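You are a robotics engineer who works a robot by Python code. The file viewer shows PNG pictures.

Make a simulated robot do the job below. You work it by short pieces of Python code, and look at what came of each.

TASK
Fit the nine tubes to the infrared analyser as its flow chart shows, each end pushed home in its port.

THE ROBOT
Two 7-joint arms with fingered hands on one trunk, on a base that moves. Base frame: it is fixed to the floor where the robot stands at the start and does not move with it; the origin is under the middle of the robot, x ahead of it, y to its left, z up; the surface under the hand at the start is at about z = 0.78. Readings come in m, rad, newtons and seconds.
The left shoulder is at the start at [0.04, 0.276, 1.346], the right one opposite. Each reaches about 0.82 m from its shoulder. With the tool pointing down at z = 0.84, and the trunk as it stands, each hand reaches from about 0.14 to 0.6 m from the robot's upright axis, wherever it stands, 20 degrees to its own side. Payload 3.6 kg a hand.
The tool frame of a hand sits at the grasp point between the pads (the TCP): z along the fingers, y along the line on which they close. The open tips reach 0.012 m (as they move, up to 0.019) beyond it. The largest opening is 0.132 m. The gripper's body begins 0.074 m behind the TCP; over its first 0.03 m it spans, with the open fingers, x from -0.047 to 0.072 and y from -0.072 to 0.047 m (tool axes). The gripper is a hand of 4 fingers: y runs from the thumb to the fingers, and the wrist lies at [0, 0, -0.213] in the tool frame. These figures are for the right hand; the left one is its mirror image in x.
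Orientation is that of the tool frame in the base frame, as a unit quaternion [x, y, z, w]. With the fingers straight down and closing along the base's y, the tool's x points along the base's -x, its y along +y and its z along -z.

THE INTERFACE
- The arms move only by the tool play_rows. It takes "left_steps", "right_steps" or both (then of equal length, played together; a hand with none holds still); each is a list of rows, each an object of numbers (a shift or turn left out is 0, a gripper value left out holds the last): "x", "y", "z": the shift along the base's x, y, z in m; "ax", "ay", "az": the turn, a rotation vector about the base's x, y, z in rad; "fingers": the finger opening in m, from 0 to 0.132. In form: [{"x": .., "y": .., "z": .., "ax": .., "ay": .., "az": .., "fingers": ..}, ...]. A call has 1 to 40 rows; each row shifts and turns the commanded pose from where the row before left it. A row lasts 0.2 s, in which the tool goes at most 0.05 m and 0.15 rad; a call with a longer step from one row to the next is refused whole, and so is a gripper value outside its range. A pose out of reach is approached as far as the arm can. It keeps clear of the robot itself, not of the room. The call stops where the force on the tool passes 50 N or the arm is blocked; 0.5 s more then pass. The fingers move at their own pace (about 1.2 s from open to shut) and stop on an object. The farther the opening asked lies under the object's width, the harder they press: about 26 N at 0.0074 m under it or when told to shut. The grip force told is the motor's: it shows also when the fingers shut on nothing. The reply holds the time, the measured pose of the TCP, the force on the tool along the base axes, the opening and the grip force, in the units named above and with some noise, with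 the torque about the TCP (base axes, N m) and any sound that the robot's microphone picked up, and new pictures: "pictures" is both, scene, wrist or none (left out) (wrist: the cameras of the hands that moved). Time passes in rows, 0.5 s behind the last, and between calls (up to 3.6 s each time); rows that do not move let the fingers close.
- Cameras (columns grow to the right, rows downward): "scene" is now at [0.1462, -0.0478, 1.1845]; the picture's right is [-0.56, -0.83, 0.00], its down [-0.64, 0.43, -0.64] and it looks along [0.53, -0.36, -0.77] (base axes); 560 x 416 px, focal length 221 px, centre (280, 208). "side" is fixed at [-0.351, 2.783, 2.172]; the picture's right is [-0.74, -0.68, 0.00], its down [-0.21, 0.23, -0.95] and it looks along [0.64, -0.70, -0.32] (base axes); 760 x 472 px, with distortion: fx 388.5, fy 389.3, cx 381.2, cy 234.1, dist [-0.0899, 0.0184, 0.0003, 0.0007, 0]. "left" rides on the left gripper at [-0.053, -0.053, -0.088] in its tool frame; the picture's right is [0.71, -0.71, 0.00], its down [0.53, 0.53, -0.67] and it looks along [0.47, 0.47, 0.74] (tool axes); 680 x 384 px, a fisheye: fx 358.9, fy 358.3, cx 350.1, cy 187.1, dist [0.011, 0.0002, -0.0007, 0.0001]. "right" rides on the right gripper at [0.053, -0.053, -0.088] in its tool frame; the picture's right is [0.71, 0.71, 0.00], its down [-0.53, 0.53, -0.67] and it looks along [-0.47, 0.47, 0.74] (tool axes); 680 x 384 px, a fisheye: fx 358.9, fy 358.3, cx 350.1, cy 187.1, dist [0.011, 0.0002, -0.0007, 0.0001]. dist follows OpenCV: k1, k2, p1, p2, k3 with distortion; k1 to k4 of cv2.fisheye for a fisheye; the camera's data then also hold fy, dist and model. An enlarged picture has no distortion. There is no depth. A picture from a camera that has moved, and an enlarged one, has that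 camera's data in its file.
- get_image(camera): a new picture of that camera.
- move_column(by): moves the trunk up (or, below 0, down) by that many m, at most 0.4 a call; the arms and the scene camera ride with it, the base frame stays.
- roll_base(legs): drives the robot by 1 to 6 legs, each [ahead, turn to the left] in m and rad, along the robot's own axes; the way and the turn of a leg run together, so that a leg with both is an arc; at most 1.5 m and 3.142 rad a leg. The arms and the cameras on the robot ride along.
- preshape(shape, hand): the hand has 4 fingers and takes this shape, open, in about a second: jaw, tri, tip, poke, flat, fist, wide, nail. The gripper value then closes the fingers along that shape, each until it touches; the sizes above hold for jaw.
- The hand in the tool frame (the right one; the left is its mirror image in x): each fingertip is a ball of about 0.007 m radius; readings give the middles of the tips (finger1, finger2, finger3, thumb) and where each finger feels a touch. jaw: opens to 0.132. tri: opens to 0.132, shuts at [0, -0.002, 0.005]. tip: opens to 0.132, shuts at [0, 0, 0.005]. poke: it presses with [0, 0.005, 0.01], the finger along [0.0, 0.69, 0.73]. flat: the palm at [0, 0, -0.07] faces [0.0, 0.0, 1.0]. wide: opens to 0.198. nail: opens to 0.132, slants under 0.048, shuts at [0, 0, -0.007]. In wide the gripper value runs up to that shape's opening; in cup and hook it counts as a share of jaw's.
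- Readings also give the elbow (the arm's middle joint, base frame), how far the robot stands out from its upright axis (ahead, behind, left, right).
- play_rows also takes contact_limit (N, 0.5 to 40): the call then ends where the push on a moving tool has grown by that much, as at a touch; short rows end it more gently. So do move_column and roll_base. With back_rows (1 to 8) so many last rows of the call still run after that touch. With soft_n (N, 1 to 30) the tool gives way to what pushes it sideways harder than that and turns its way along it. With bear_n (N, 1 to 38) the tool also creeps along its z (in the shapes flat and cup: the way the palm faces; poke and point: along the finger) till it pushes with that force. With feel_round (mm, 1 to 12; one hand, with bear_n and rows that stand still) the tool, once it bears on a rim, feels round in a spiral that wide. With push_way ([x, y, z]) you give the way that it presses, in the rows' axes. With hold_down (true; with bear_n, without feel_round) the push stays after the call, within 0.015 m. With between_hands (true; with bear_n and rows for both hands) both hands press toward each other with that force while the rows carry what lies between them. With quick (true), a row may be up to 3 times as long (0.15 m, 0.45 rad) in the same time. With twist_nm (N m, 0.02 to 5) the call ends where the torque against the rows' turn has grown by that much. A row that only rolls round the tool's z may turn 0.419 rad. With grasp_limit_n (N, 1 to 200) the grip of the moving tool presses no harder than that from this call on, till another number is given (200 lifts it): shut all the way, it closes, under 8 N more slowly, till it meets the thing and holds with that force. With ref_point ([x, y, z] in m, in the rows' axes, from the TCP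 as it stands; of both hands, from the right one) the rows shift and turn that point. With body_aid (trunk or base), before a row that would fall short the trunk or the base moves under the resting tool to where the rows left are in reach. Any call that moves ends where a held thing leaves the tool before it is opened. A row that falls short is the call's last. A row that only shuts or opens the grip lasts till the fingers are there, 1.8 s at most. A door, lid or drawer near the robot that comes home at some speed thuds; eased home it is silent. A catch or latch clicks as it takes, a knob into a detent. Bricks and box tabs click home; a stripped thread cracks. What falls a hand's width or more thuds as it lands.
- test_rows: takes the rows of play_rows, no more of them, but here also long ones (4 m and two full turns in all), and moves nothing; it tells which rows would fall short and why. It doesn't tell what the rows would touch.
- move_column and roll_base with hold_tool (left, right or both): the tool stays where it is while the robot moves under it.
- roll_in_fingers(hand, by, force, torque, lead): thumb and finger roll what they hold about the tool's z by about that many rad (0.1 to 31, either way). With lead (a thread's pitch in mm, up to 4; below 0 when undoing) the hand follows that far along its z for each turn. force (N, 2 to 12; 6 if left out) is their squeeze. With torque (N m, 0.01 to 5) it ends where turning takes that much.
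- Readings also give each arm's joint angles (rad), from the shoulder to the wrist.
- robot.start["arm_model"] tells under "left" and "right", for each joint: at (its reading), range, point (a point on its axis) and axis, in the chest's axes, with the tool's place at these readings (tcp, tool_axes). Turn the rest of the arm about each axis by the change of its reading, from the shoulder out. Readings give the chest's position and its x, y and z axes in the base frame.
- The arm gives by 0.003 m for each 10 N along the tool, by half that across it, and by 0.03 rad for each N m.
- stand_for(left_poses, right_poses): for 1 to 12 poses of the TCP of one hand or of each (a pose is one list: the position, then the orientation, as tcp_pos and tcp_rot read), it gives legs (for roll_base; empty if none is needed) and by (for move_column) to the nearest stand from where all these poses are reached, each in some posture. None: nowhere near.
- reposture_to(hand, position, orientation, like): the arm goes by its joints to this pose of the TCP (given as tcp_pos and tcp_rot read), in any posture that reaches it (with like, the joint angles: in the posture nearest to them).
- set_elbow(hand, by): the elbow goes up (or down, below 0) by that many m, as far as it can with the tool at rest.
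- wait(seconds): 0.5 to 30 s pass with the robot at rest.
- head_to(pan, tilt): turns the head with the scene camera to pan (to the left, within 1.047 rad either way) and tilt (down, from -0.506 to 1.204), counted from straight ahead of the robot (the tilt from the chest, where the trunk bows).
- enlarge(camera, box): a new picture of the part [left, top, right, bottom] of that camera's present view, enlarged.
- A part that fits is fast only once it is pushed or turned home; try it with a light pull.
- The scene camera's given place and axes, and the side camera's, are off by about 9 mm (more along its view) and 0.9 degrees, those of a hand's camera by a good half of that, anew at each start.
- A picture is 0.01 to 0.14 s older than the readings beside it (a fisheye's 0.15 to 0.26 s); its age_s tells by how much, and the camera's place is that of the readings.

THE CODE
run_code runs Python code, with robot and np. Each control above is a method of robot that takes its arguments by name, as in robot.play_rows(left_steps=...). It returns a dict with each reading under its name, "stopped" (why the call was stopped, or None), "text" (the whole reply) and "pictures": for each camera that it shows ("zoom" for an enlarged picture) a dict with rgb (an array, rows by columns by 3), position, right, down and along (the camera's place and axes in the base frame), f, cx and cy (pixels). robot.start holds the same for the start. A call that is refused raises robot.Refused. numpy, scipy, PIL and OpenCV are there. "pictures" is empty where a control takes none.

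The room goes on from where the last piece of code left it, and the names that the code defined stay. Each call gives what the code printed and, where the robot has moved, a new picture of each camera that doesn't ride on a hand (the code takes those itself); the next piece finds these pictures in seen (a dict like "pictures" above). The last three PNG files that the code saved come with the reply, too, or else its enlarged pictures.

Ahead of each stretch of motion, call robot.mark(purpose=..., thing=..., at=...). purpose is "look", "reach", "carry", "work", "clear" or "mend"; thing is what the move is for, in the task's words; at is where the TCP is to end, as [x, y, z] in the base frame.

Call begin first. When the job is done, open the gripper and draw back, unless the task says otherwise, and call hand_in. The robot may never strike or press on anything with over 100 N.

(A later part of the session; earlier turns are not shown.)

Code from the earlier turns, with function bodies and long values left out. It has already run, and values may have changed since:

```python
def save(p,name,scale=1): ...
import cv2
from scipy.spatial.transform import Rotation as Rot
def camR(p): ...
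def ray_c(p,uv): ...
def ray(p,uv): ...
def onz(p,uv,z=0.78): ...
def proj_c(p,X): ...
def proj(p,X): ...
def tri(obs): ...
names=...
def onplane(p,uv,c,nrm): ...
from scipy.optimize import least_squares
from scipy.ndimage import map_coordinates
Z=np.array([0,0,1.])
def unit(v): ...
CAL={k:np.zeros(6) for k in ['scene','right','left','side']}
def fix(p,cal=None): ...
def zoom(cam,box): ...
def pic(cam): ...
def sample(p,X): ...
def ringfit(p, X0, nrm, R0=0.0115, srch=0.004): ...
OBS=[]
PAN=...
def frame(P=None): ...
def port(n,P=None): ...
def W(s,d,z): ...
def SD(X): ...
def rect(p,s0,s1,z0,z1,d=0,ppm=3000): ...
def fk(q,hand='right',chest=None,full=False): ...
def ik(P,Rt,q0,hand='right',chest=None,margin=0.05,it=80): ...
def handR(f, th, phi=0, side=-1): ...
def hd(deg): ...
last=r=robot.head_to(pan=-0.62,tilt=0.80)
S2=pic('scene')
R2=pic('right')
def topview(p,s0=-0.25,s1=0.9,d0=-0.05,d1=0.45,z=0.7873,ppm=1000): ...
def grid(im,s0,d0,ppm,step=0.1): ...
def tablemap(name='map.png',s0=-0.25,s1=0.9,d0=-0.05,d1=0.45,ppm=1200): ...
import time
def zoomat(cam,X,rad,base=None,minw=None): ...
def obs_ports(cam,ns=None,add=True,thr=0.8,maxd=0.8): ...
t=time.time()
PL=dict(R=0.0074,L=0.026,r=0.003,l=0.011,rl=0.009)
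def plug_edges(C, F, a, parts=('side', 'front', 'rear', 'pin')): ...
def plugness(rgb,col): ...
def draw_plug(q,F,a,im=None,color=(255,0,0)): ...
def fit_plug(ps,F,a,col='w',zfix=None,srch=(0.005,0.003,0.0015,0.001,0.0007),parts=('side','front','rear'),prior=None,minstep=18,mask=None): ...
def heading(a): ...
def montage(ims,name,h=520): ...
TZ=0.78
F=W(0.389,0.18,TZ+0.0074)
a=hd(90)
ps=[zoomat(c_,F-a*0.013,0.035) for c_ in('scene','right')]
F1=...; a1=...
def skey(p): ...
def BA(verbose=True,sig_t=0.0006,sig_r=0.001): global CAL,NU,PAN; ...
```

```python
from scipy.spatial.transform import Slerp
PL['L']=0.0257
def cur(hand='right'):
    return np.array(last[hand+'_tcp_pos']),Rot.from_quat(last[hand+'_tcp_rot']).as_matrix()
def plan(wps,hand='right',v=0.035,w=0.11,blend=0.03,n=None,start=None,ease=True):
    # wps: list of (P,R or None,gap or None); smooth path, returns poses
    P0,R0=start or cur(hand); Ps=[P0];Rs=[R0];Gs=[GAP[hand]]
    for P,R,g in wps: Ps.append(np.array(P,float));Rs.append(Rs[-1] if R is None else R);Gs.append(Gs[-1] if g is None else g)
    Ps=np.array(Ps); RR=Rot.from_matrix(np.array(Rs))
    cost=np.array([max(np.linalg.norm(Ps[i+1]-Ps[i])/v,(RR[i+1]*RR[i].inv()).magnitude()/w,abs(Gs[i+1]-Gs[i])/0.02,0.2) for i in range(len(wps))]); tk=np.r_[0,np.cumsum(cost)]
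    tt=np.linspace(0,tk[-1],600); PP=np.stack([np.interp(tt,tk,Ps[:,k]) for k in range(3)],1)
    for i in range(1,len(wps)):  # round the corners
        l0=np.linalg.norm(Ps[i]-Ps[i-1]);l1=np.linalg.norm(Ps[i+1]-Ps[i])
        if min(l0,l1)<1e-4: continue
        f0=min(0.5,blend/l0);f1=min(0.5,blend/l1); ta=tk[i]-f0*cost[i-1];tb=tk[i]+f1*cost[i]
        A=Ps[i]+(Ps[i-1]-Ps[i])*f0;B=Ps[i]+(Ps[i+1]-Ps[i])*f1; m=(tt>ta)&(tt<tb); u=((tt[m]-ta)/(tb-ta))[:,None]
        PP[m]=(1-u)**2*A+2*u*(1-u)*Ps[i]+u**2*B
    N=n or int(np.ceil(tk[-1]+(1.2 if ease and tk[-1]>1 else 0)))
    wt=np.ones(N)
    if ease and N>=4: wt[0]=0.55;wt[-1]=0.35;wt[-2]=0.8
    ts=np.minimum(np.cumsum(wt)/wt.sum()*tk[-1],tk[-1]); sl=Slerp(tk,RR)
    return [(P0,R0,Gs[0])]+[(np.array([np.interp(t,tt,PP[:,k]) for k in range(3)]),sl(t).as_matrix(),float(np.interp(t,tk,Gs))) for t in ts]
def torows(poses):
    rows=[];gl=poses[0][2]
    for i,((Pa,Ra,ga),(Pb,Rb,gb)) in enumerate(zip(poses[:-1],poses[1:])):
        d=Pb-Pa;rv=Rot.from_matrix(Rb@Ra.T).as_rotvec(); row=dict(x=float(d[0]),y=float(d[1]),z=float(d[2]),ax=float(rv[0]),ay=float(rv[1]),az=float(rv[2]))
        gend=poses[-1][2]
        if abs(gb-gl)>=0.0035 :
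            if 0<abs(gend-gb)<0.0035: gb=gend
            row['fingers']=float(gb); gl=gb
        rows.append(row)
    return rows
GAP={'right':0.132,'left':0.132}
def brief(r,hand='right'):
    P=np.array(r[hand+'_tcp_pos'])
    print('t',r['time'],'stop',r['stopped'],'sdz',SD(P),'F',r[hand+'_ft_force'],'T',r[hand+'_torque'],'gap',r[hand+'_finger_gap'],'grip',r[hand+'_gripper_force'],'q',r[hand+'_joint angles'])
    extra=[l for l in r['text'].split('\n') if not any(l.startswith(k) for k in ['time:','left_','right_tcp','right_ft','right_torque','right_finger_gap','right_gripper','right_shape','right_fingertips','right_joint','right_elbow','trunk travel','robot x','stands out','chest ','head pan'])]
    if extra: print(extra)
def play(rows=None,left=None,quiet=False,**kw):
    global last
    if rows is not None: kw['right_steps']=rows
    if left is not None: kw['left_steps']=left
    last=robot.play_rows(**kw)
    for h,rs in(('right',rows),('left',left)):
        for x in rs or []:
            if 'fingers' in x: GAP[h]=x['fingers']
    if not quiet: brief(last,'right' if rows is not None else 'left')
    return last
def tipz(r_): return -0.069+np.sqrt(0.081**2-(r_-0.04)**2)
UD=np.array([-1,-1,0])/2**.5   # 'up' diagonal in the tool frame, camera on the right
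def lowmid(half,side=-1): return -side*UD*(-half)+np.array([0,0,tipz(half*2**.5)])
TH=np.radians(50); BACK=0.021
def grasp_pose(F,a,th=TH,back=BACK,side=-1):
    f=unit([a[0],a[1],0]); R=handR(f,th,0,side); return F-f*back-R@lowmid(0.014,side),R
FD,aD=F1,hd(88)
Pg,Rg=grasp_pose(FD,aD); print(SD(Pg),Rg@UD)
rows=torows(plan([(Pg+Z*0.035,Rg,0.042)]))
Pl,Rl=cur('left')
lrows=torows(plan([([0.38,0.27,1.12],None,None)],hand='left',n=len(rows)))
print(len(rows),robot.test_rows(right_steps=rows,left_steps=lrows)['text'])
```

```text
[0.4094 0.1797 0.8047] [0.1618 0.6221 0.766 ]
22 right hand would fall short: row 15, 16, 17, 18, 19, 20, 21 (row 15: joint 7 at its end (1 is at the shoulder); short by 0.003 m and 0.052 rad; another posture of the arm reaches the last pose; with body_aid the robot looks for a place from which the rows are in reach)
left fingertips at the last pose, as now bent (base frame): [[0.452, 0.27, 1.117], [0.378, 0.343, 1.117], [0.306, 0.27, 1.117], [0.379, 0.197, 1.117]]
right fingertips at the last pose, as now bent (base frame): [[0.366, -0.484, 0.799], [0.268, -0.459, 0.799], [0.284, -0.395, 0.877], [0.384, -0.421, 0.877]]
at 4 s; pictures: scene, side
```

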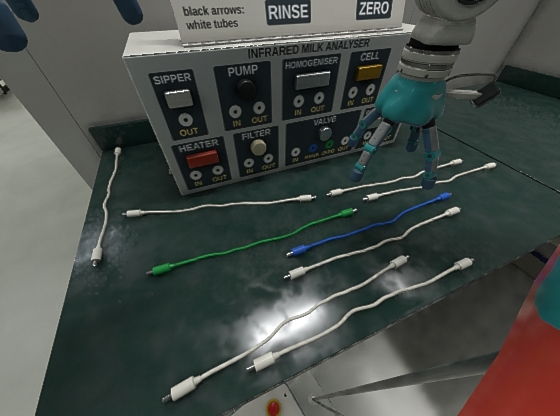

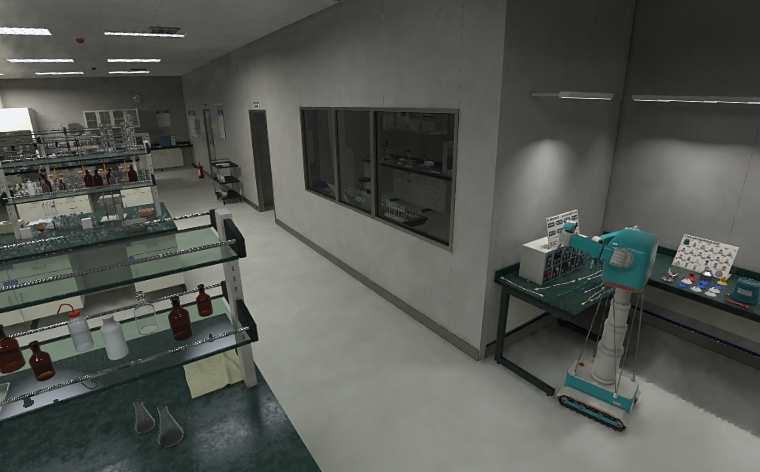

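```python
def test(rows,**kw):
    t=robot.test_rows(right_steps=rows,**kw); return t['text'].split('\n')[0]
t=robot.test_rows(right_steps=rows); print({k:v for k,v in t.items() if k not in('text','pictures')})
P0,R0=cur()
for hm,thm,f in [(0,50,0.5),(20,55,0.5),(30,50,0.5),(0,35,0.4),(45,60,0.6)]:
    rows=torows(plan([(P0+(Pg+Z*0.035-P0)*f,handR(hd(hm),np.radians(thm)),0.06),(Pg+Z*0.035,Rg,0.042),(Pg,None,None)]))
    print(hm,thm,len(rows),test(rows))
Pg2,Rg2=grasp_pose(FD,aD,side=1)
rows=torows(plan([(Pg2+Z*0.035,Rg2,0.042),(Pg2,None,None)])); print('left cam',len(rows),test(rows))
for n in ['wasteI','valO','valI','heatI','rinO']:
    rows=torows(plan([(Pg2,Rg2,0.042),(port(n)-hd(0)*0.02,handR(hd(0),TH,0,1),None)],v=0.05,w=0.15,ease=False)); print(n,len(rows),test(rows))
```

```text
{'stopped': None, 'right hand would fall short': 'row 15, 16, 17, 18, 19, 20, 21 (row 15: joint 7 at its end (1 is at the shoulder); short by 0.003 m and 0.052 rad; another posture of the arm reaches the last pose; with body_aid the robot looks for a place from which the rows are in reach)', 'right fingertips at the last pose, as now bent (base frame)': [[0.366, -0.484, 0.799], [0.268, -0.459, 0.799], [0.284, -0.395, 0.877], [0.384, -0.421, 0.877]]}
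0 50 26 every row is in reach
20 55 25 every row is in reach
30 50 24 every row is in reach
0 35 24 every row is in reach
45 60 25 every row is in reach
left cam 15 every row is in reach
wasteI 20 every row is in reach
valO 20 every row is in reach
valI 20 every row is in reach
heatI 20 right hand would fall short: row 20 (row 20: the arm would meet the robot's body; short by 0.025 m and 0.087 rad; another posture of the arm reaches the last pose; with body_aid the robot looks for a place from which the rows are in reach)
rinO 20 every row is in reach
at 4 s; pictures: scene, side
```

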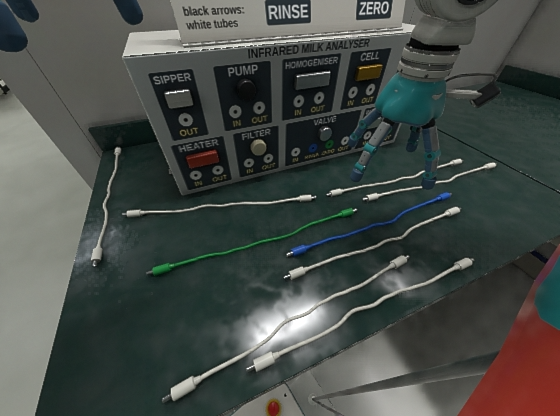

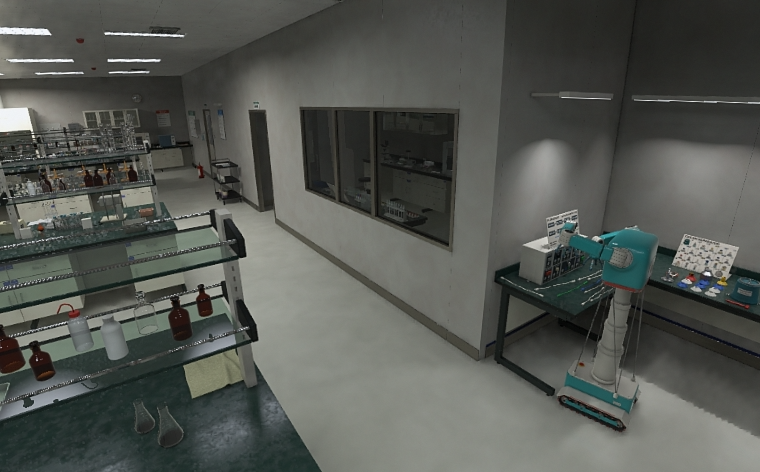

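```python
rows=torows(plan([(P0+(Pg+Z*0.035-P0)*0.5,handR(hd(20),np.radians(52)),0.06),(Pg+Z*0.03,Rg,0.042)]))
lrows=torows(plan([([0.38,0.27,1.12],None,None)],hand='left',n=len(rows)))
print(test(rows))
robot.mark(purpose='reach',thing='white tube, first end',at=(Pg+Z*0.03).tolist())
r=play(rows,lrows); print(r['right_fingertips'],r['right_elbow'])
P,R=cur(); print((P-Pg)*1000,Rot.from_matrix(R@Rg.T).as_rotvec())
pr=pic('right'); 
ps=[zoomat('scene',FD-aD*0.02+Z*0.03,0.08),zoomat('right',FD-aD*0.013,0.04,pr)]
save(pr,'a.png',1.5); montage([p['rgb'] for p in ps],'b.png',600)
```

```text
every row is in reach
t 9.9 stop None sdz [0.4082 0.18   0.8361] F [-0.1, -0.8, 0.0] T [-0.02, 0.02, -0.01] gap 0.0415 grip 0.0 q [-0.026, 1.157, -0.456, 1.351, -0.913, 1.082, -1.101]
["left joints allow a turn about the tool's z of: [2.618, -3.491]", "right joints allow a turn about the tool's z of: [5.061, -1.92]"]
[[0.0277, 0.0, 0.0061], [-0.0001, 0.0268, 0.0055], [-0.0267, -0.0004, 0.0057], [0.0002, -0.0285, 0.0054]] [0.042, -0.566, 1.1283]
[ 0.0207  1.2072 31.3881] [ 0.0007 -0.0041 -0.0018]
at 10 s; pictures: scene, side, a.png, b.png
```

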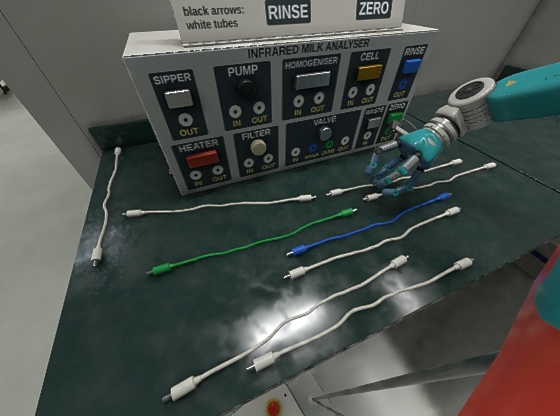

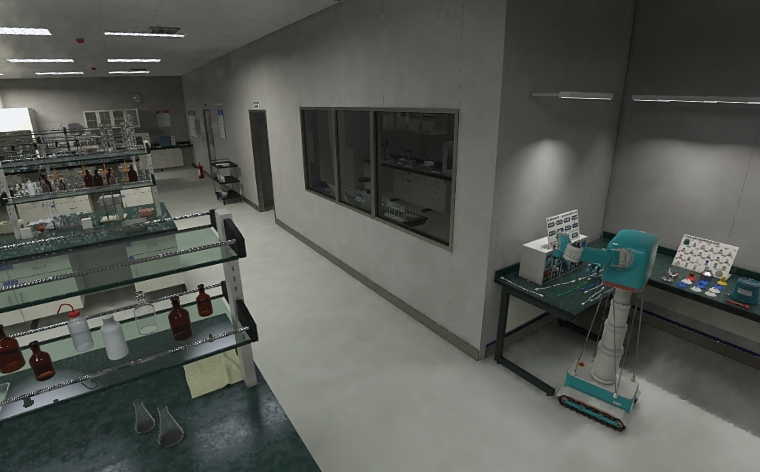

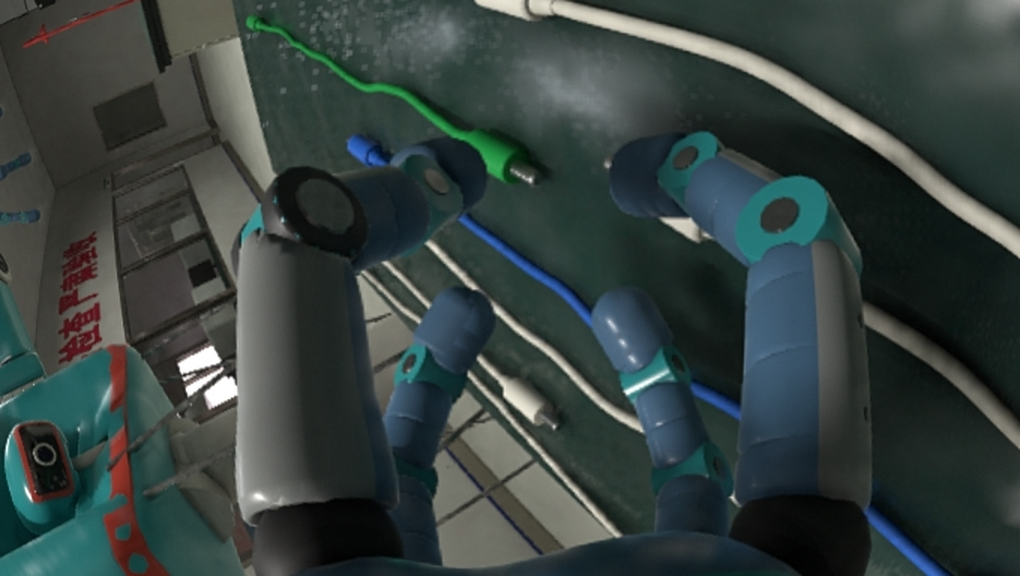

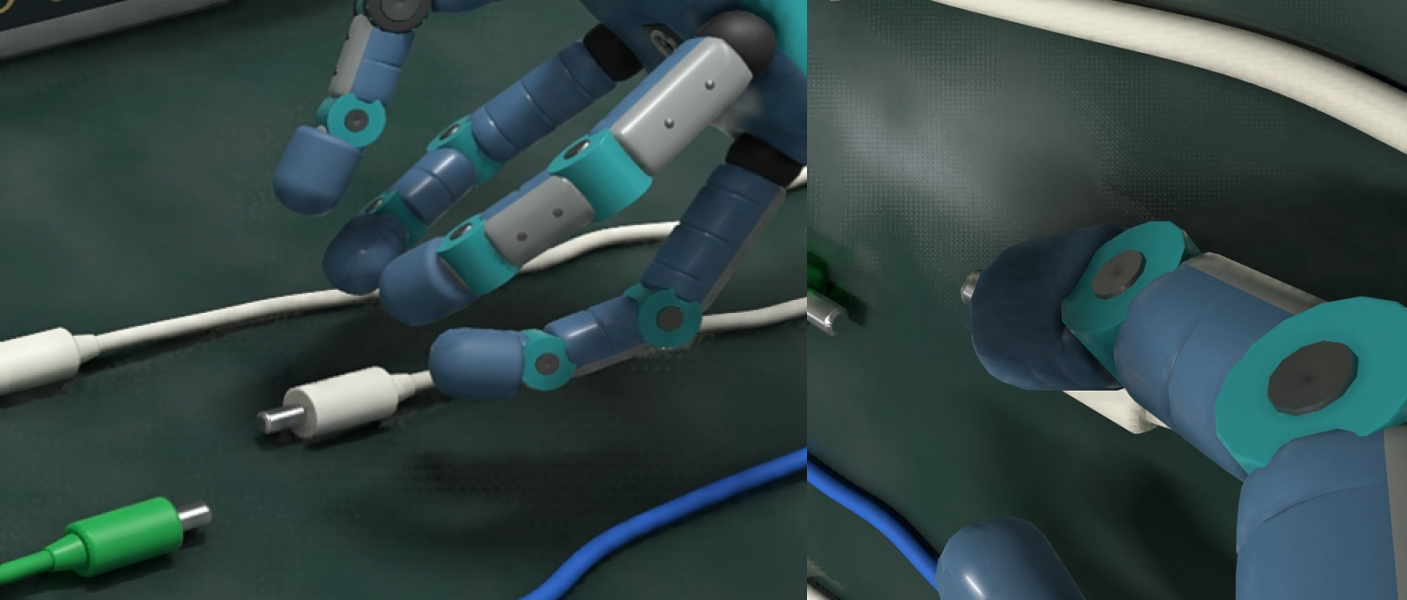

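```python
MP=np.array([0.0528,-0.0528,-0.088]); al=unit([-0.4714,0.4714,0.7454]); rt=unit([1,1,0]); MR=np.c_[rt,np.cross(al,rt),al]
def toolcam(p):
    q=dict(p); q['position']=MP.copy(); q['right'],q['down'],q['along']=MR.T; q['cam']='right'; return q
def toolpose(p):
    R=camR(p)@MR.T; return np.array(p['position'])-R@MP,R
print(toolpose(pr)[0],cur()[0],Rot.from_matrix(toolpose(pr)[1]@cur()[1].T).as_rotvec())
tc=fix(toolcam(pr))
for nm,uvs in [('open',[(851,195),(822,76)]),('0.042',[(778,215),(685,158)])]:
    print(nm,'f1',onplane(tc,np.array(uvs)/1.5,np.array([0,-0.0075,0]),np.array([0,1.,0])))
for nm,uvs in [('open',[(262,187),(277,66)]),('0.042',[(325,202),(437,180)])]:
    print(nm,'th',onplane(tc,np.array(uvs)/1.5,np.array([0.0085,0,0]),np.array([1.,0,0])))
def balls(p,pts,rad,im=None,color=(255,0,0)):
    q=fix(p); im=np.ascontiguousarray(p['rgb'].copy()) if im is None else im
    for X in pts:
        dv=X-q['position']; a=unit(np.cross(dv,[0.3,0.2,0.9])); b=unit(np.cross(dv,a))
        U=proj(q,[X+rad*(np.cos(t)*a+np.sin(t)*b) for t in np.linspace(0,6.283,30)]); cv2.polylines(im,[np.round(U*8).astype(np.int32)],True,color,1,cv2.LINE_AA,3)
    return im
P,R=cur(); tips=np.array(last['right_fingertips'])@R.T+P
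zs=zoomat('scene',P-R[:,2]*0.05,0.09); zr=zoom('right',[200,60,520,300])
montage([balls(zs,tips,0.007),balls(zr,tips,0.007)],'b.png',650)
print(obs_ports('scene',['rinO','zeroO','wasteI','cellO','valO','heatI','sipO','filtO']))
```

```text
[ 0.3249 -0.441   0.8359] [ 0.3246 -0.4422  0.8361] [0.0002 0.0005 0.0029]
open f1 [[ 0.0581 -0.0075 -0.042 ]
 [ 0.067  -0.0075 -0.0175]]
0.042 f1 [[ 0.0489 -0.0075 -0.0375]
 [ 0.0408 -0.0075 -0.0129]]
open th [[ 0.0085 -0.0561 -0.0405]
 [ 0.0085 -0.0658 -0.0159]]
0.042 th [[ 0.0085 -0.0484 -0.0358]
 [ 0.0085 -0.0336 -0.0137]]
{'rinO': ([0.3, 0.2], np.float64(12.2)), 'wasteI': ([-0.1, 0.2], np.float64(12.16)), 'cellO': ([-0.1, 0.2], np.float64(12.18)), 'valO': ([0.0, 0.2], np.float64(12.19)), 'heatI': ([-0.0, 0.1], np.float64(12.17)), 'sipO': ([-0.0, 0.1], np.float64(12.16)), 'filtO': ([0.0, 0.2], np.float64(12.2))}
at 10 s; pictures: b.png
```

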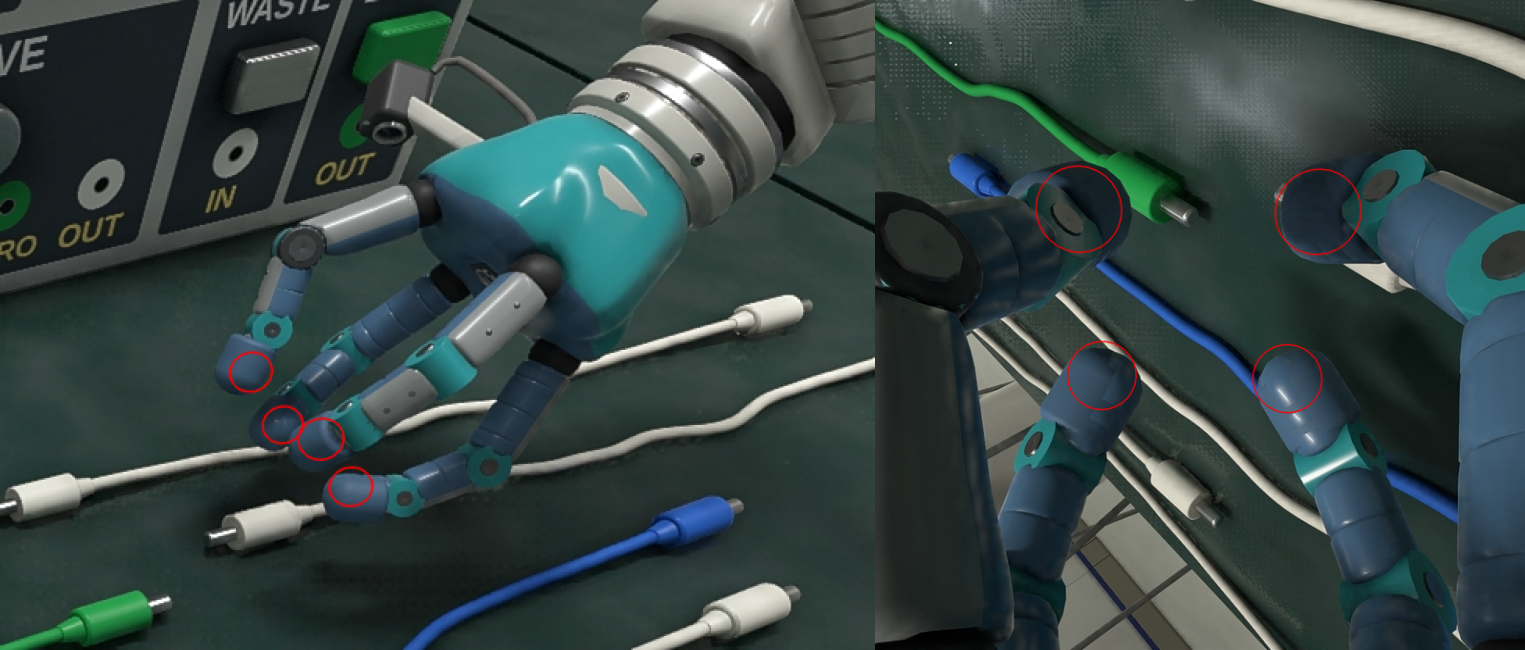

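```python
def tipz(r_): return 0.0057
def cur(hand='right'):
    P,R=np.array(last[hand+'_tcp_pos']),Rot.from_quat(last[hand+'_tcp_rot']).as_matrix()
    if hand=='right':
        if 'campose' not in last: last['campose']=toolpose(pic('right'))
        P2,R2_=last['campose']; return (P+P2)/2,Rot.from_matrix([R,R2_]).mean().as_matrix()
    return P,R
F1,a1,inl=fit_plug([zoomat('scene',FD-aD*0.013,0.03)],FD,aD,zfix=0.7875); print(SD(F1),heading(a1),inl)
Pg,Rg=grasp_pose(FD,aD,back=0.0215); print(SD(Pg))
robot.mark(purpose='reach',thing='white tube, first end',at=Pg.tolist())
poses=plan([(Pg+Z*0.009,Rg,0.040),(Pg+Z*0.003,Rg,0.032),(Pg-Z*0.004,Rg,None)],v=0.006,blend=0.001,ease=False)
rows=torows(poses); print(len(rows),[x.get('fingers') for x in rows])
r=play(rows,contact_limit=3); print(r['right_fingertips'])
zs=zoomat('scene',FD-aD*0.02,0.05); zr=zoom('right',[230,60,490,260])
montage([zs['rgb'],zr['rgb']],'b.png',600)
```

```text
[0.3894 0.1798 0.7875] 87.37966332920081 [(52, 60)]
[0.407  0.1797 0.8023]
7 [None, None, None, None, 0.0370304794739911, 0.032, None]
t 12.3 stop stopped in row 7 (right hand): the force on the tool changed by as much as was asked; the commanded pose now lies on the row's line, as far along as the tool got sdz [0.4077 0.1782 0.802 ] F [-0.9, -0.4, 5.1] T [-0.04, 0.01, 0.02] gap 0.032 grip 0.1 q [0.023, 1.073, -0.496, 1.222, -0.944, 1.101, -1.162]
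['right_touch: [[0.025, 0.0038, 0.0097], [0.0042, 0.0263, 0.0087], -, -]', "right joints allow a turn about the tool's z of: [5.061, -1.92]", "stopped in row 7 (right hand): the force on the tool changed by as much as was asked; the commanded pose now lies on the row's line, as far along as the tool got"]
[[0.021, -0.0006, 0.0053], [0.0001, 0.021, 0.0055], [-0.0217, 0.0003, 0.0043], [0.0001, -0.0227, 0.0048]]
at 12 s; pictures: scene, side, b.png
```

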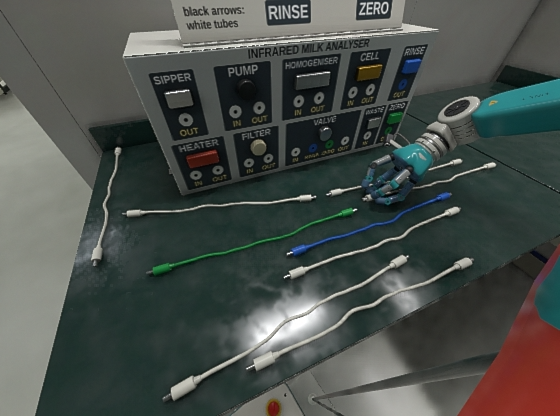

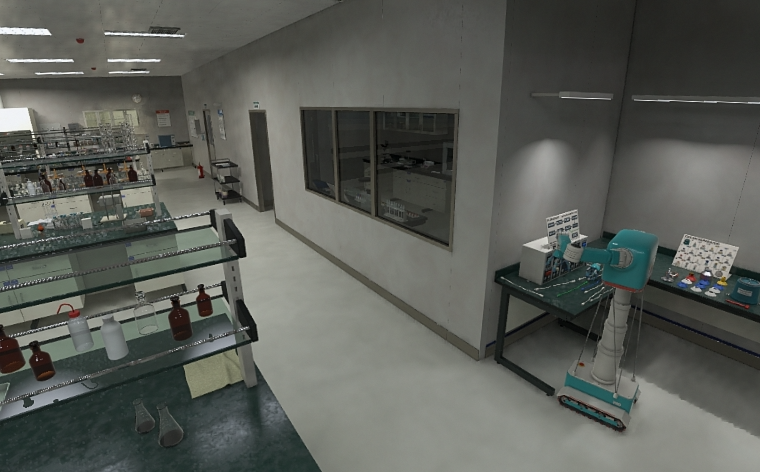

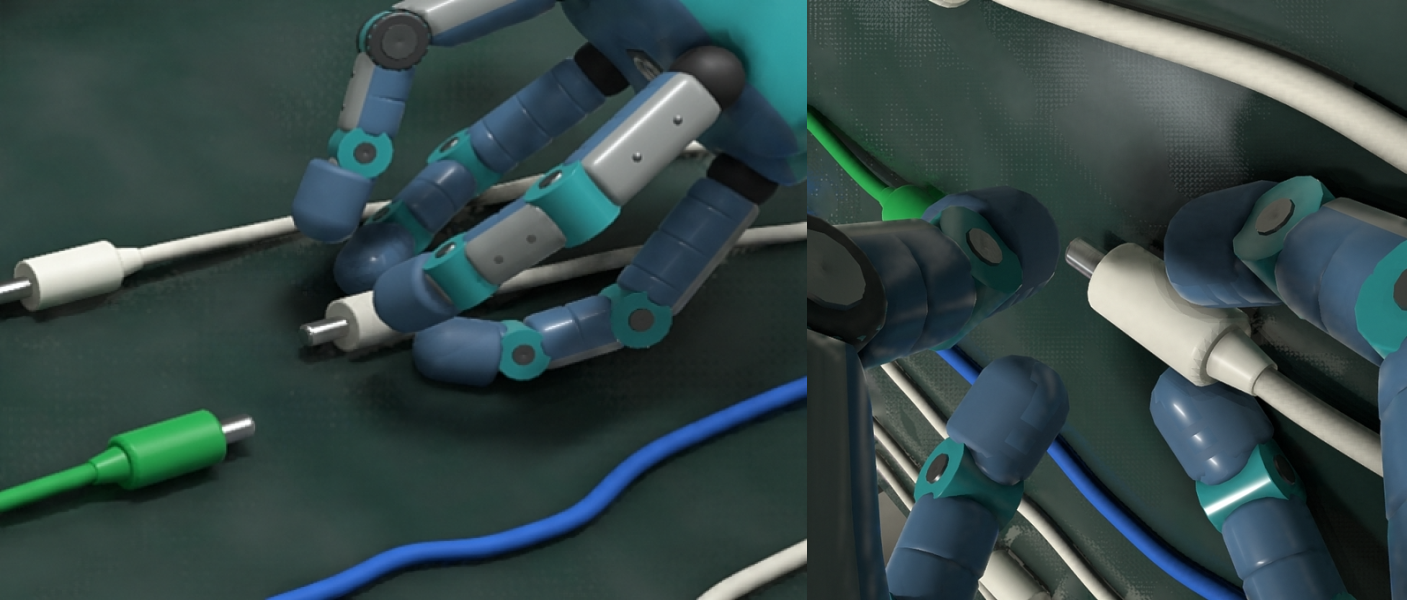

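```python
def rel_tips(F,a):
    P,R=cur(); tips=np.array(last['right_fingertips'])@R.T+P; l=unit(np.cross(Z,a)); v=np.cross(a,l)
    return np.round((tips-F)@np.c_[a,l,v]*1000,1)
F2,a2,inl=fit_plug([zr],FD,aD,zfix=0.7875); print(SD(F2),heading(a2),inl); print(rel_tips(F2,a2))
F3,a3,inl=fit_plug([zr],F2,a2,srch=(0.0015,0.001,0.0007)); print(SD(F3),heading(a3),a3[2],inl); print(rel_tips(F3,a3))
print(rel_tips(F1,a1))
P,R=cur(); tips=np.array(last['right_fingertips'])@R.T+P
montage([balls(zs,tips,0.007,draw_plug(fix(zs),F1,a1)),balls(zr,tips,0.007,draw_plug(fix(zr),F3,a3))],'b.png',600)
```

```text
[0.3921 0.1814 0.7859] 86.95858593854939 [(42, 60)]
[[-20.2 -19.2   2. ]
 [-20.9  10.9   1.4]
 [ -2.4  12.   25.1]
 [ -0.8 -19.6  25.5]]
[0.3921 0.1814 0.7859] 87.37943413370647 -0.007589573204213717 [(42, 60)]
[[-20.3 -19.    1.8]
 [-20.8  11.    1.2]
 [ -2.4  12.   25.1]
 [ -1.1 -19.6  25.5]]
[[-23.  -17.6   1. ]
 [-23.5  12.5   0.5]
 [ -4.3  13.5  23.6]
 [ -3.  -18.1  24. ]]
at 12 s; pictures: b.png
```

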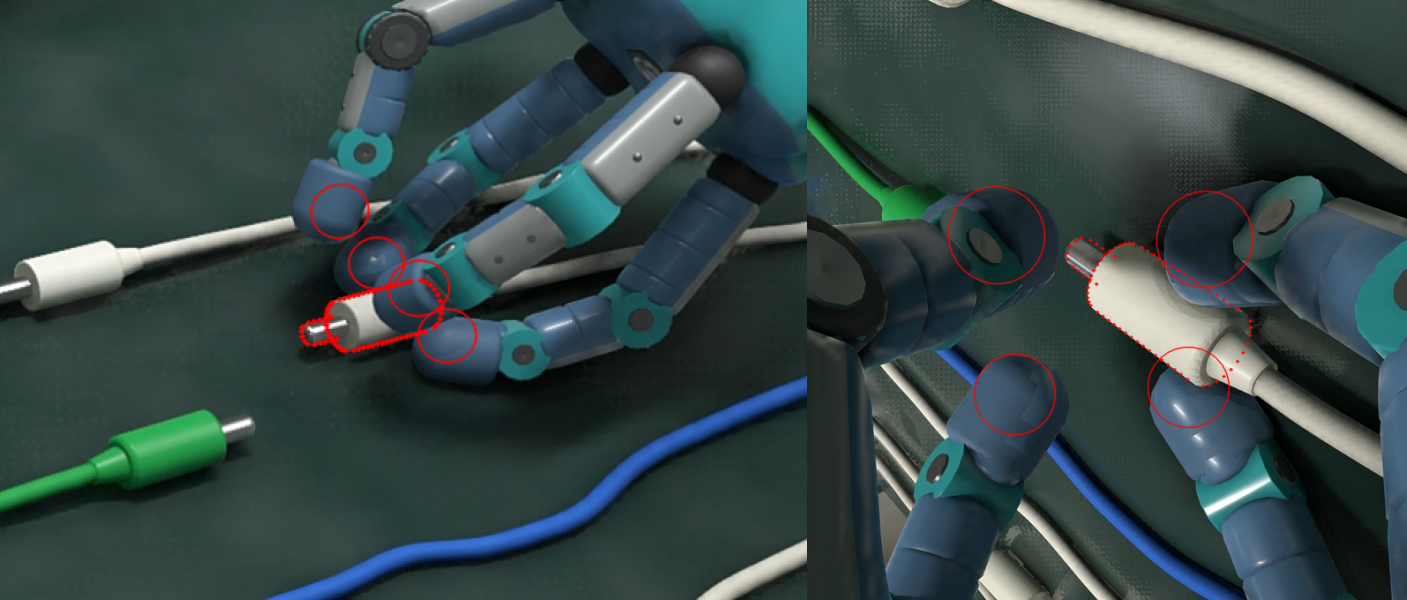

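```python
robot.mark(purpose='reach',thing='white tube, first end',at=cur()[0].tolist())
r=play([dict(fingers=0.0)]); print(r['right_fingertips'])
zs=zoomat('scene',FD-aD*0.02+Z*0.01,0.05); zr=zoom('right',[230,60,490,260])
montage([zs['rgb'],zr['rgb']],'b.png',600)
```

```text
t 14.3 stop None sdz [0.409  0.1792 0.8017] F [0.2, 0.0, -0.5] T [0.03, -0.01, -0.05] gap 0.0079 grip 25.8 q [0.021, 1.072, -0.496, 1.22, -0.944, 1.1, -1.166]
['right_mean force: [-0.08, 0.0, 1.58]', 'right_touch: [[0.0115, 0.0036, 0.0048], [0.0027, 0.0119, 0.0034], -, -]', "right joints allow a turn about the tool's z of: [5.061, -1.92]"]
[[0.0142, -0.0004, 0.0038], [0.0003, 0.0143, 0.0031], [-0.0061, -0.0002, 0.0054], [0.0002, -0.0019, 0.0016]]
at 14 s; pictures: scene, side, b.png
```

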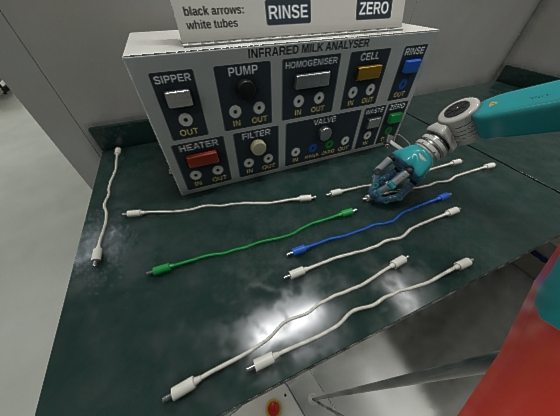

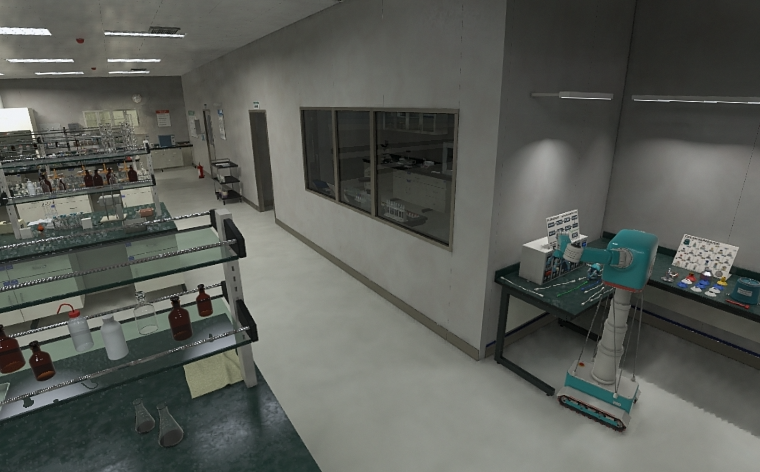

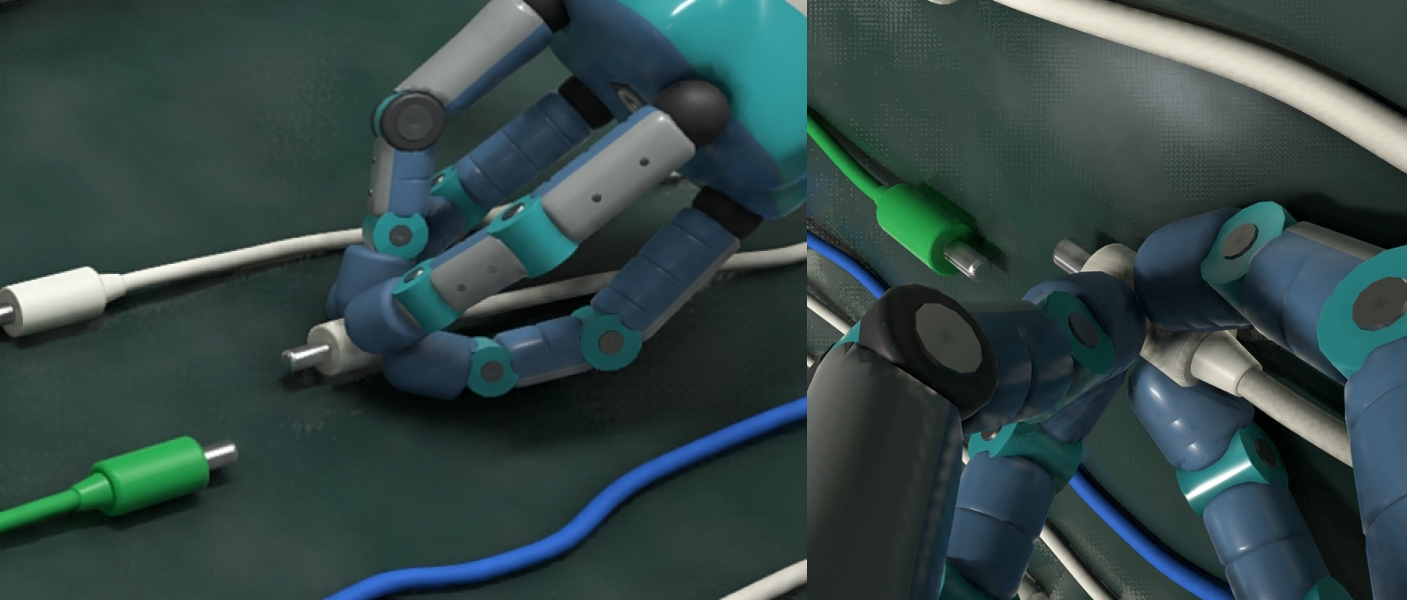

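```python
P,R=cur()
robot.mark(purpose='carry',thing='white tube, first end',at=(P+Z*0.04).tolist())
r=play(torows(plan([(P+Z*0.04,None,None)],v=0.012))); print(r['right_fingertips'])
zs=zoomat('scene',FD-aD*0.02+Z*0.045,0.04); zr=zoom('right',[280,80,480,230])
montage([zs['rgb'],zr['rgb']],'b.png',600)
```

```text
t 15.6 stop None sdz [0.4087 0.1795 0.84  ] F [0.8, 1.0, -0.4] T [0.0, 0.0, 0.01] gap 0.008 grip 25.9 q [-0.028, 1.171, -0.456, 1.368, -0.915, 1.077, -1.084]
['right_touch: [[0.011, 0.0034, 0.0049], [0.0027, 0.0129, 0.0049], -, -]', "right joints allow a turn about the tool's z of: [5.061, -1.92]"]
[[0.0142, -0.0004, 0.0038], [0.0003, 0.0143, 0.0031], [-0.0061, -0.0002, 0.0054], [0.0002, -0.0019, 0.0016]]
at 16 s; pictures: scene, side, b.png
```

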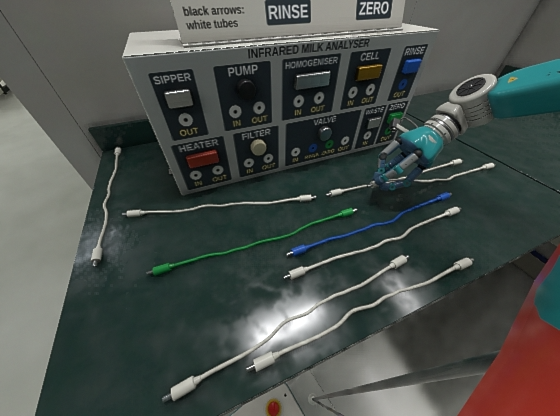

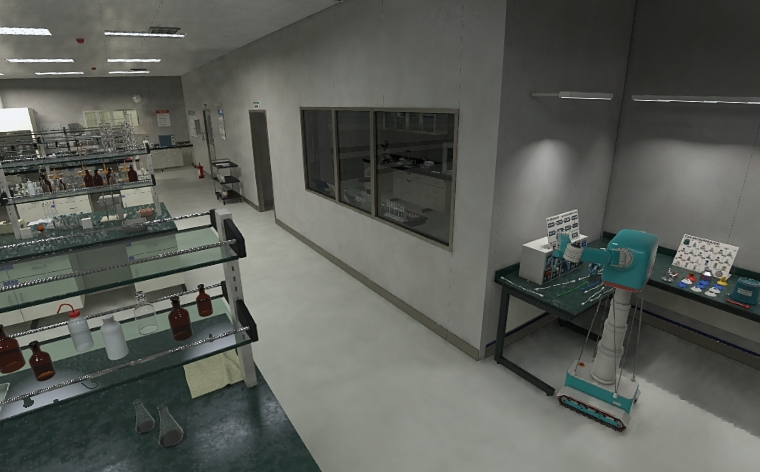

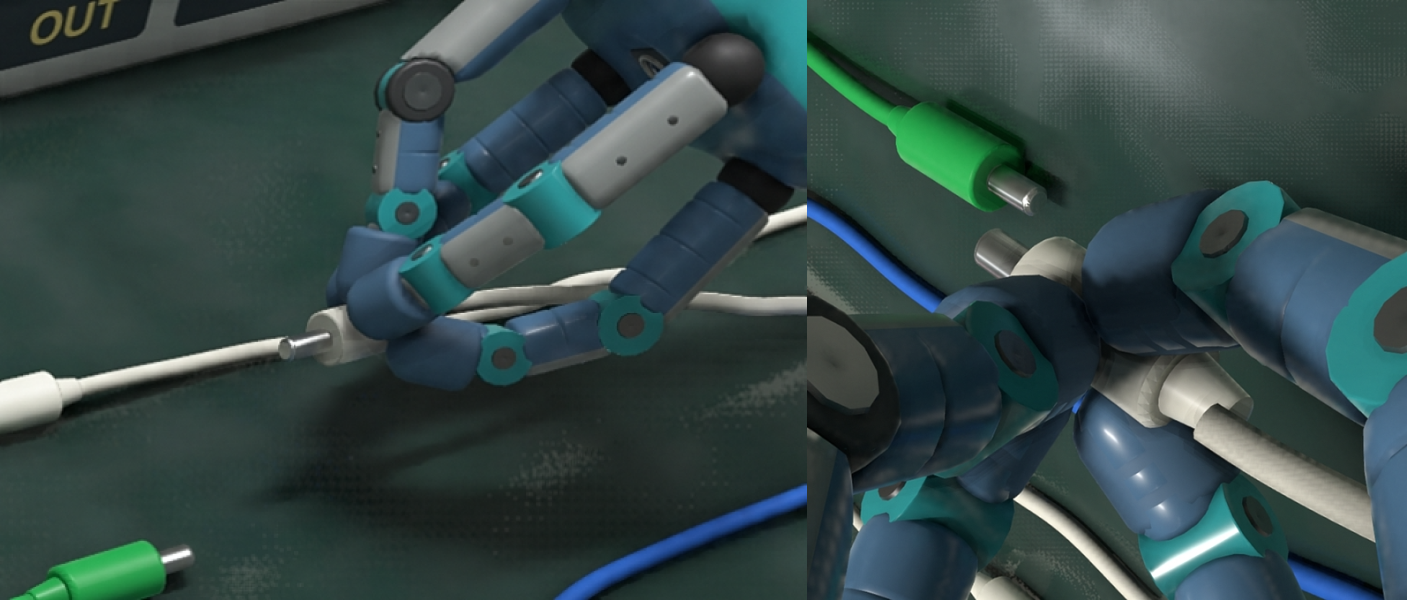

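```python
tc=fix(toolcam(zr)); sc=zr['rgb'].shape[0]/600; print(zr['rgb'].shape)
print('f1',onplane(tc,(np.array([(1223,237),(1405,315)])-[807,0])*sc,np.array([0,-0.0075,0]),np.array([0,1.,0])))
print('th',onplane(tc,(np.array([(1012,347),(835,360)])-[807,0])*sc,np.array([0.008,0,0]),np.array([1.,0,0])))
def capsules():
    P,R=cur(); out=[]
    for t,dv in zip(last['right_fingertips'],[(1,0,0),(0,1,0),(-1,0,0),(0,-1,0)]):
        t=np.array(t);dv=np.array(dv,float); r_=t@dv
        dj=dv*np.interp(r_,[0,0.014,0.0275,0.072],[0.0195,0.029,0.039,0.0665])+Z*np.interp(r_,[0,0.014,0.0275,0.072],[-0.011,-0.011,-0.013,-0.0167])
        mj=dv*np.interp(r_,[0,0.014,0.0275,0.072],[0.042,0.046,0.049,0.057])+Z*np.interp(r_,[0,0.0275,0.072],[-0.03,-0.037,-0.041])
        bj=dv*0.037+Z*-0.08
        for A,B,rad in[(t,dj,0.0088),(dj,mj,0.009),(mj,bj,0.01)]: out.append((P+R@A,P+R@B,rad))
    out.append((P+R@[0,0,-0.12],P+R@[0,0,-0.2],0.046))
    return out
def fmask(q,Pts,caps=None):
    ok=np.ones(len(Pts),bool); C=q['position']; dv=Pts-C; L_=np.linalg.norm(dv,axis=1); dv=dv/L_[:,None]
    for A,B,rad in caps or capsules():
        for u in np.linspace(0,1,7):
            X=A+(B-A)*u-C; t=dv@X; dd=np.sqrt(np.maximum(X@X-t*t,0)); ok&=~((dd<rad)&(t-np.sqrt(np.maximum(rad*rad-dd*dd,0))*0.5<L_))
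    return ok
def plug_edges(C,F,a,parts=('side','front','rear','pin','rel')):
    R_,L_=PL['R'],PL['L']; pts=[];tan=[];tag=[]
    v=C-F; vp=v-(v@a)*a; D=np.linalg.norm(vp); e1=vp/D; e2=np.cross(a,e1); cot=(v@a)/D
    def side(r0,r1,t0,t1,n,nm):
        for sg in(1,-1):
            for u in np.linspace(0,1,n):
                r_=r0+(r1-r0)*u; t=t0+(t1-t0)*u; k=(r1-r0)/(t1-t0); al=np.arccos(np.clip((r_+k*(v@a-t))/D,-1,1)); rad=np.cos(al)*e1+sg*np.sin(al)*e2
                pts.append(F+a*t+r_*rad);tan.append(a+k*rad);tag.append(nm);outs.append(rad)
    def arc(r_,t,sgn,n,nm,lim=75):
        far=(v@a-t)*sgn>0
        for al in np.radians(np.linspace(-lim,lim,n))+(np.pi if far else 0):
            pts.append(F+a*t+r_*(np.cos(al)*e1+np.sin(al)*e2));tan.append((-np.sin(al)*e1+np.cos(al)*e2));tag.append(nm)
    outs=[]
    if 'side' in parts: side(R_,R_,-L_+0.002,-0.001,20,'side')
    if 'front' in parts: arc(R_-0.0001,0,1,21,'front')
    if 'rear' in parts: arc(R_-0.0003,-L_,-1,15,'rear')
    if 'pin' in parts:
        side(PL['r'],PL['r'],0.002,PL['l']-0.0012,9,'pin'); arc(PL['r']-0.0003,PL['l']-0.0001,1,9,'tip',60)
    if 'rel' in parts: side(0.0031,0.0046,-L_-0.0085,-L_-0.002,6,'rel')
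    return np.array(pts),np.array(tan),np.array(tag)
def selfvis(C,F,a,P,tag):
    ok=np.ones(len(P),bool); dv=C-P; dv/=np.linalg.norm(dv,axis=1)[:,None]
    for sgn in(1,-1):
      for t in np.linspace(0.0005,0.03,40):
        X=P+sgn*dv*t-F; ax=X@a; rr=np.linalg.norm(X-np.outer(ax,a),axis=1)
        small=(tag=='pin')|(tag=='tip')|(tag=='rel')
        ok&=~(small&(ax<0)&(ax>-PL['L'])&(rr<PL['R']+0.0004)&((sgn==1)|(tag=='rel')))
        ok&=~(~small&(ax>0)&(ax<PL['l']+0.0005)&(rr<PL['r']+0.0006)); ok&=~(~small&(ax<-PL['L'])&(ax>-PL['L']-0.03)&(rr<0.005))
    return ok
def draw_plug(q,F,a,im=None,color=(255,0,0),mask=None):
    im=np.ascontiguousarray(q['rgb'].copy()) if im is None else im
    P,_,tag=plug_edges(q['position'],F,a); ok=selfvis(q['position'],F,a,P,tag)
    if mask: ok&=mask(q,P)
    for u,o in zip(proj(q,P),ok): cv2.circle(im,(int(round(u[0]*8)),int(round(u[1]*8))),8 if o else 3,color if o else (255,255,0),-1,cv2.LINE_AA,3)
    return im
def fit_plug(ps,F,a,col='w',zfix=None,srch=(0.004,0.0025,0.0015,0.001,0.0006,0.0005),parts=('side','front','rear','pin','rel'),prior=None,minstep=14,mask=None,extra=None,shift=0.0):
    qs=[fix(p) for p in ps]; ims=[cv2.GaussianBlur(plugness(p['rgb'],col),(0,0),0.8) for p in ps]; rgbs=[cv2.GaussianBlur(p['rgb'].astype(np.float32),(0,0),0.8) for p in ps]
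    F=np.array(F,float);a=unit(a);F0=F.copy();a0=a.copy(); sh=np.zeros(3)
    for w in srch:
        data=[]
        for k_,(q,im,rgb) in enumerate(zip(qs,ims,rgbs)):
            Fk=F+(sh if k_ else 0)
            P,Tn,tag=plug_edges(q['position'],Fk,a,parts); U=proj(q,P); tt=proj(q,P+1e-4*Tn)-U; tt/=np.linalg.norm(tt,axis=1)[:,None]; nn=np.c_[tt[:,1],-tt[:,0]]
            tc_=np.where((tag=='pin')|(tag=='tip'),0.005,np.where(tag=='rel',-PL['L']-0.005,-PL['L']/2)); cen=proj(q,Fk+np.outer(tc_,a)); nn*=np.sign(((U-cen)*nn).sum(1))[:,None]
            ppm=q['f']/((F-q['position'])@q['along'])
            off=np.linspace(-w-0.0004,w+0.0004,81)*ppm; kk=max(1,int(round(max(0.00025*ppm,1.2)/(off[1]-off[0]))))
            S=U[:,None,:]+nn[:,None,:]*off[None,:,None]
            v=map_coordinates(im,[S[...,1],S[...,0]],order=1,mode='nearest'); g=v[:,:-2*kk]-v[:,2*kk:]
            vc=np.stack([map_coordinates(rgb[...,c_],[S[...,1],S[...,0]],order=1,mode='nearest') for c_ in range(3)],-1); gc=np.minimum(np.linalg.norm(vc[:,:-2*kk]-vc[:,2*kk:],axis=-1)/1.2,400)
            met=(tag=='pin')|(tag=='tip'); g[met]=gc[met]
            oo=off[kk:-kk]; j=(np.sqrt(np.maximum(g,0))*(1-0.5*(oo/oo[-1])**2)).argmax(1); st=g[np.arange(len(g)),j]
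            o_=np.array([ (lambda ww,x:(ww*x).sum()/ww.sum())(np.maximum(g[i,max(0,j[i]-kk):j[i]+kk+1]-0.5*st[i],0)+1e-9,oo[max(0,j[i]-kk):j[i]+kk+1]) for i in range(len(g))])
            h,wd=im.shape; ok=(st>minstep)&(U[:,0]>2)&(U[:,1]>2)&(U[:,0]<wd-3)&(U[:,1]<h-3)&selfvis(q['position'],Fk,a,P,tag)
            if w>0.0012: ok&=~met
            if mask is not None: ok&=mask(q,P)
            data.append((q,U+nn*o_[:,None],nn,ok,ppm,tag))
        b1=unit(np.cross(Z,a));b2=np.cross(a,b1)
        def res(x,raw=False):
            F_=F+x[:3];a_=unit(a+x[3]*b1+x[4]*b2);out=[]
            for k_,(q,M,nn,ok,ppm,tag) in enumerate(data):
                P,_,_=plug_edges(q['position'],F_+((sh+x[5:]) if k_ else 0),a_,parts); e=((proj(q,P)-M)*nn).sum(1)/ppm
                out.append(e[ok]/max(0.00012,w/8))
            if raw: return out
            out=[np.sign(e)*np.sqrt(np.log1p(e*e)) for e in out]
            if zfix is not None: out.append([(F_[2]-zfix)/0.0001,a_[2]/0.003])
            if extra is not None: out.append(extra(F_,a_))
            pr=prior or (0.02,0.5)
            return np.r_[np.concatenate(out),(F_-F0)/pr[0],(a_-a0)/pr[1],(sh+x[5:])/max(shift,1e-6)]
        s=least_squares(res,np.zeros(8),x_scale=[1e-3]*3+[0.05]*2+[1e-3]*3,max_nfev=15); x=s.x
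        inl=[(int((np.abs(e)<2).sum()),len(e)) for e in res(x,True)]
        F=F+x[:3];a=unit(a+x[3]*b1+x[4]*b2); sh=sh+x[5:]
    fit_plug.sh=sh
    return F,a,inl
def luz(Xt): return np.array([-(Xt[0]-Xt[1])/2**.5,Xt@UD,Xt[2]])  # left, up, z in the hand
def unluz(v): return np.array([-1,1,0])/2**.5*v[0]+UD*v[1]+Z*v[2]
P,R=cur()
F0=P+R@unluz([0,-0.011+0.018*np.cos(TH),0.004+0.018*np.sin(TH)]); a0=R@unluz([0,np.cos(TH),np.sin(TH)])
caps=capsules(); mk=lambda q,X:fmask(q,X,caps)
F4,a4,inl=fit_plug([zr,zs],F0,a0,mask=mk,shift=0.002); print(luz(R.T@(F4-P)),luz(R.T@a4),heading(a4),np.degrees(a4[2]),inl,fit_plug.sh)
montage([draw_plug(fix(zs),F4+fit_plug.sh,a4,mask=mk),draw_plug(fix(zr),F4,a4,mask=mk)],'b.png',700)
```

```text
(680, 680, 3)
f1 [[ 0.0298 -0.0075 -0.0132]
 [ 0.0411 -0.0075 -0.0353]]
th [[ 0.008  -0.0124 -0.014 ]
 [ 0.008  -0.031  -0.0321]]
[0.0011 0.0001 0.0198] [-0.0237  0.6414  0.7668] 86.60517961995129 -0.5036540645602604 [(20, 28), (50, 52)] [ 0.0017  0.0035 -0.0003]
at 16 s; pictures: b.png
```

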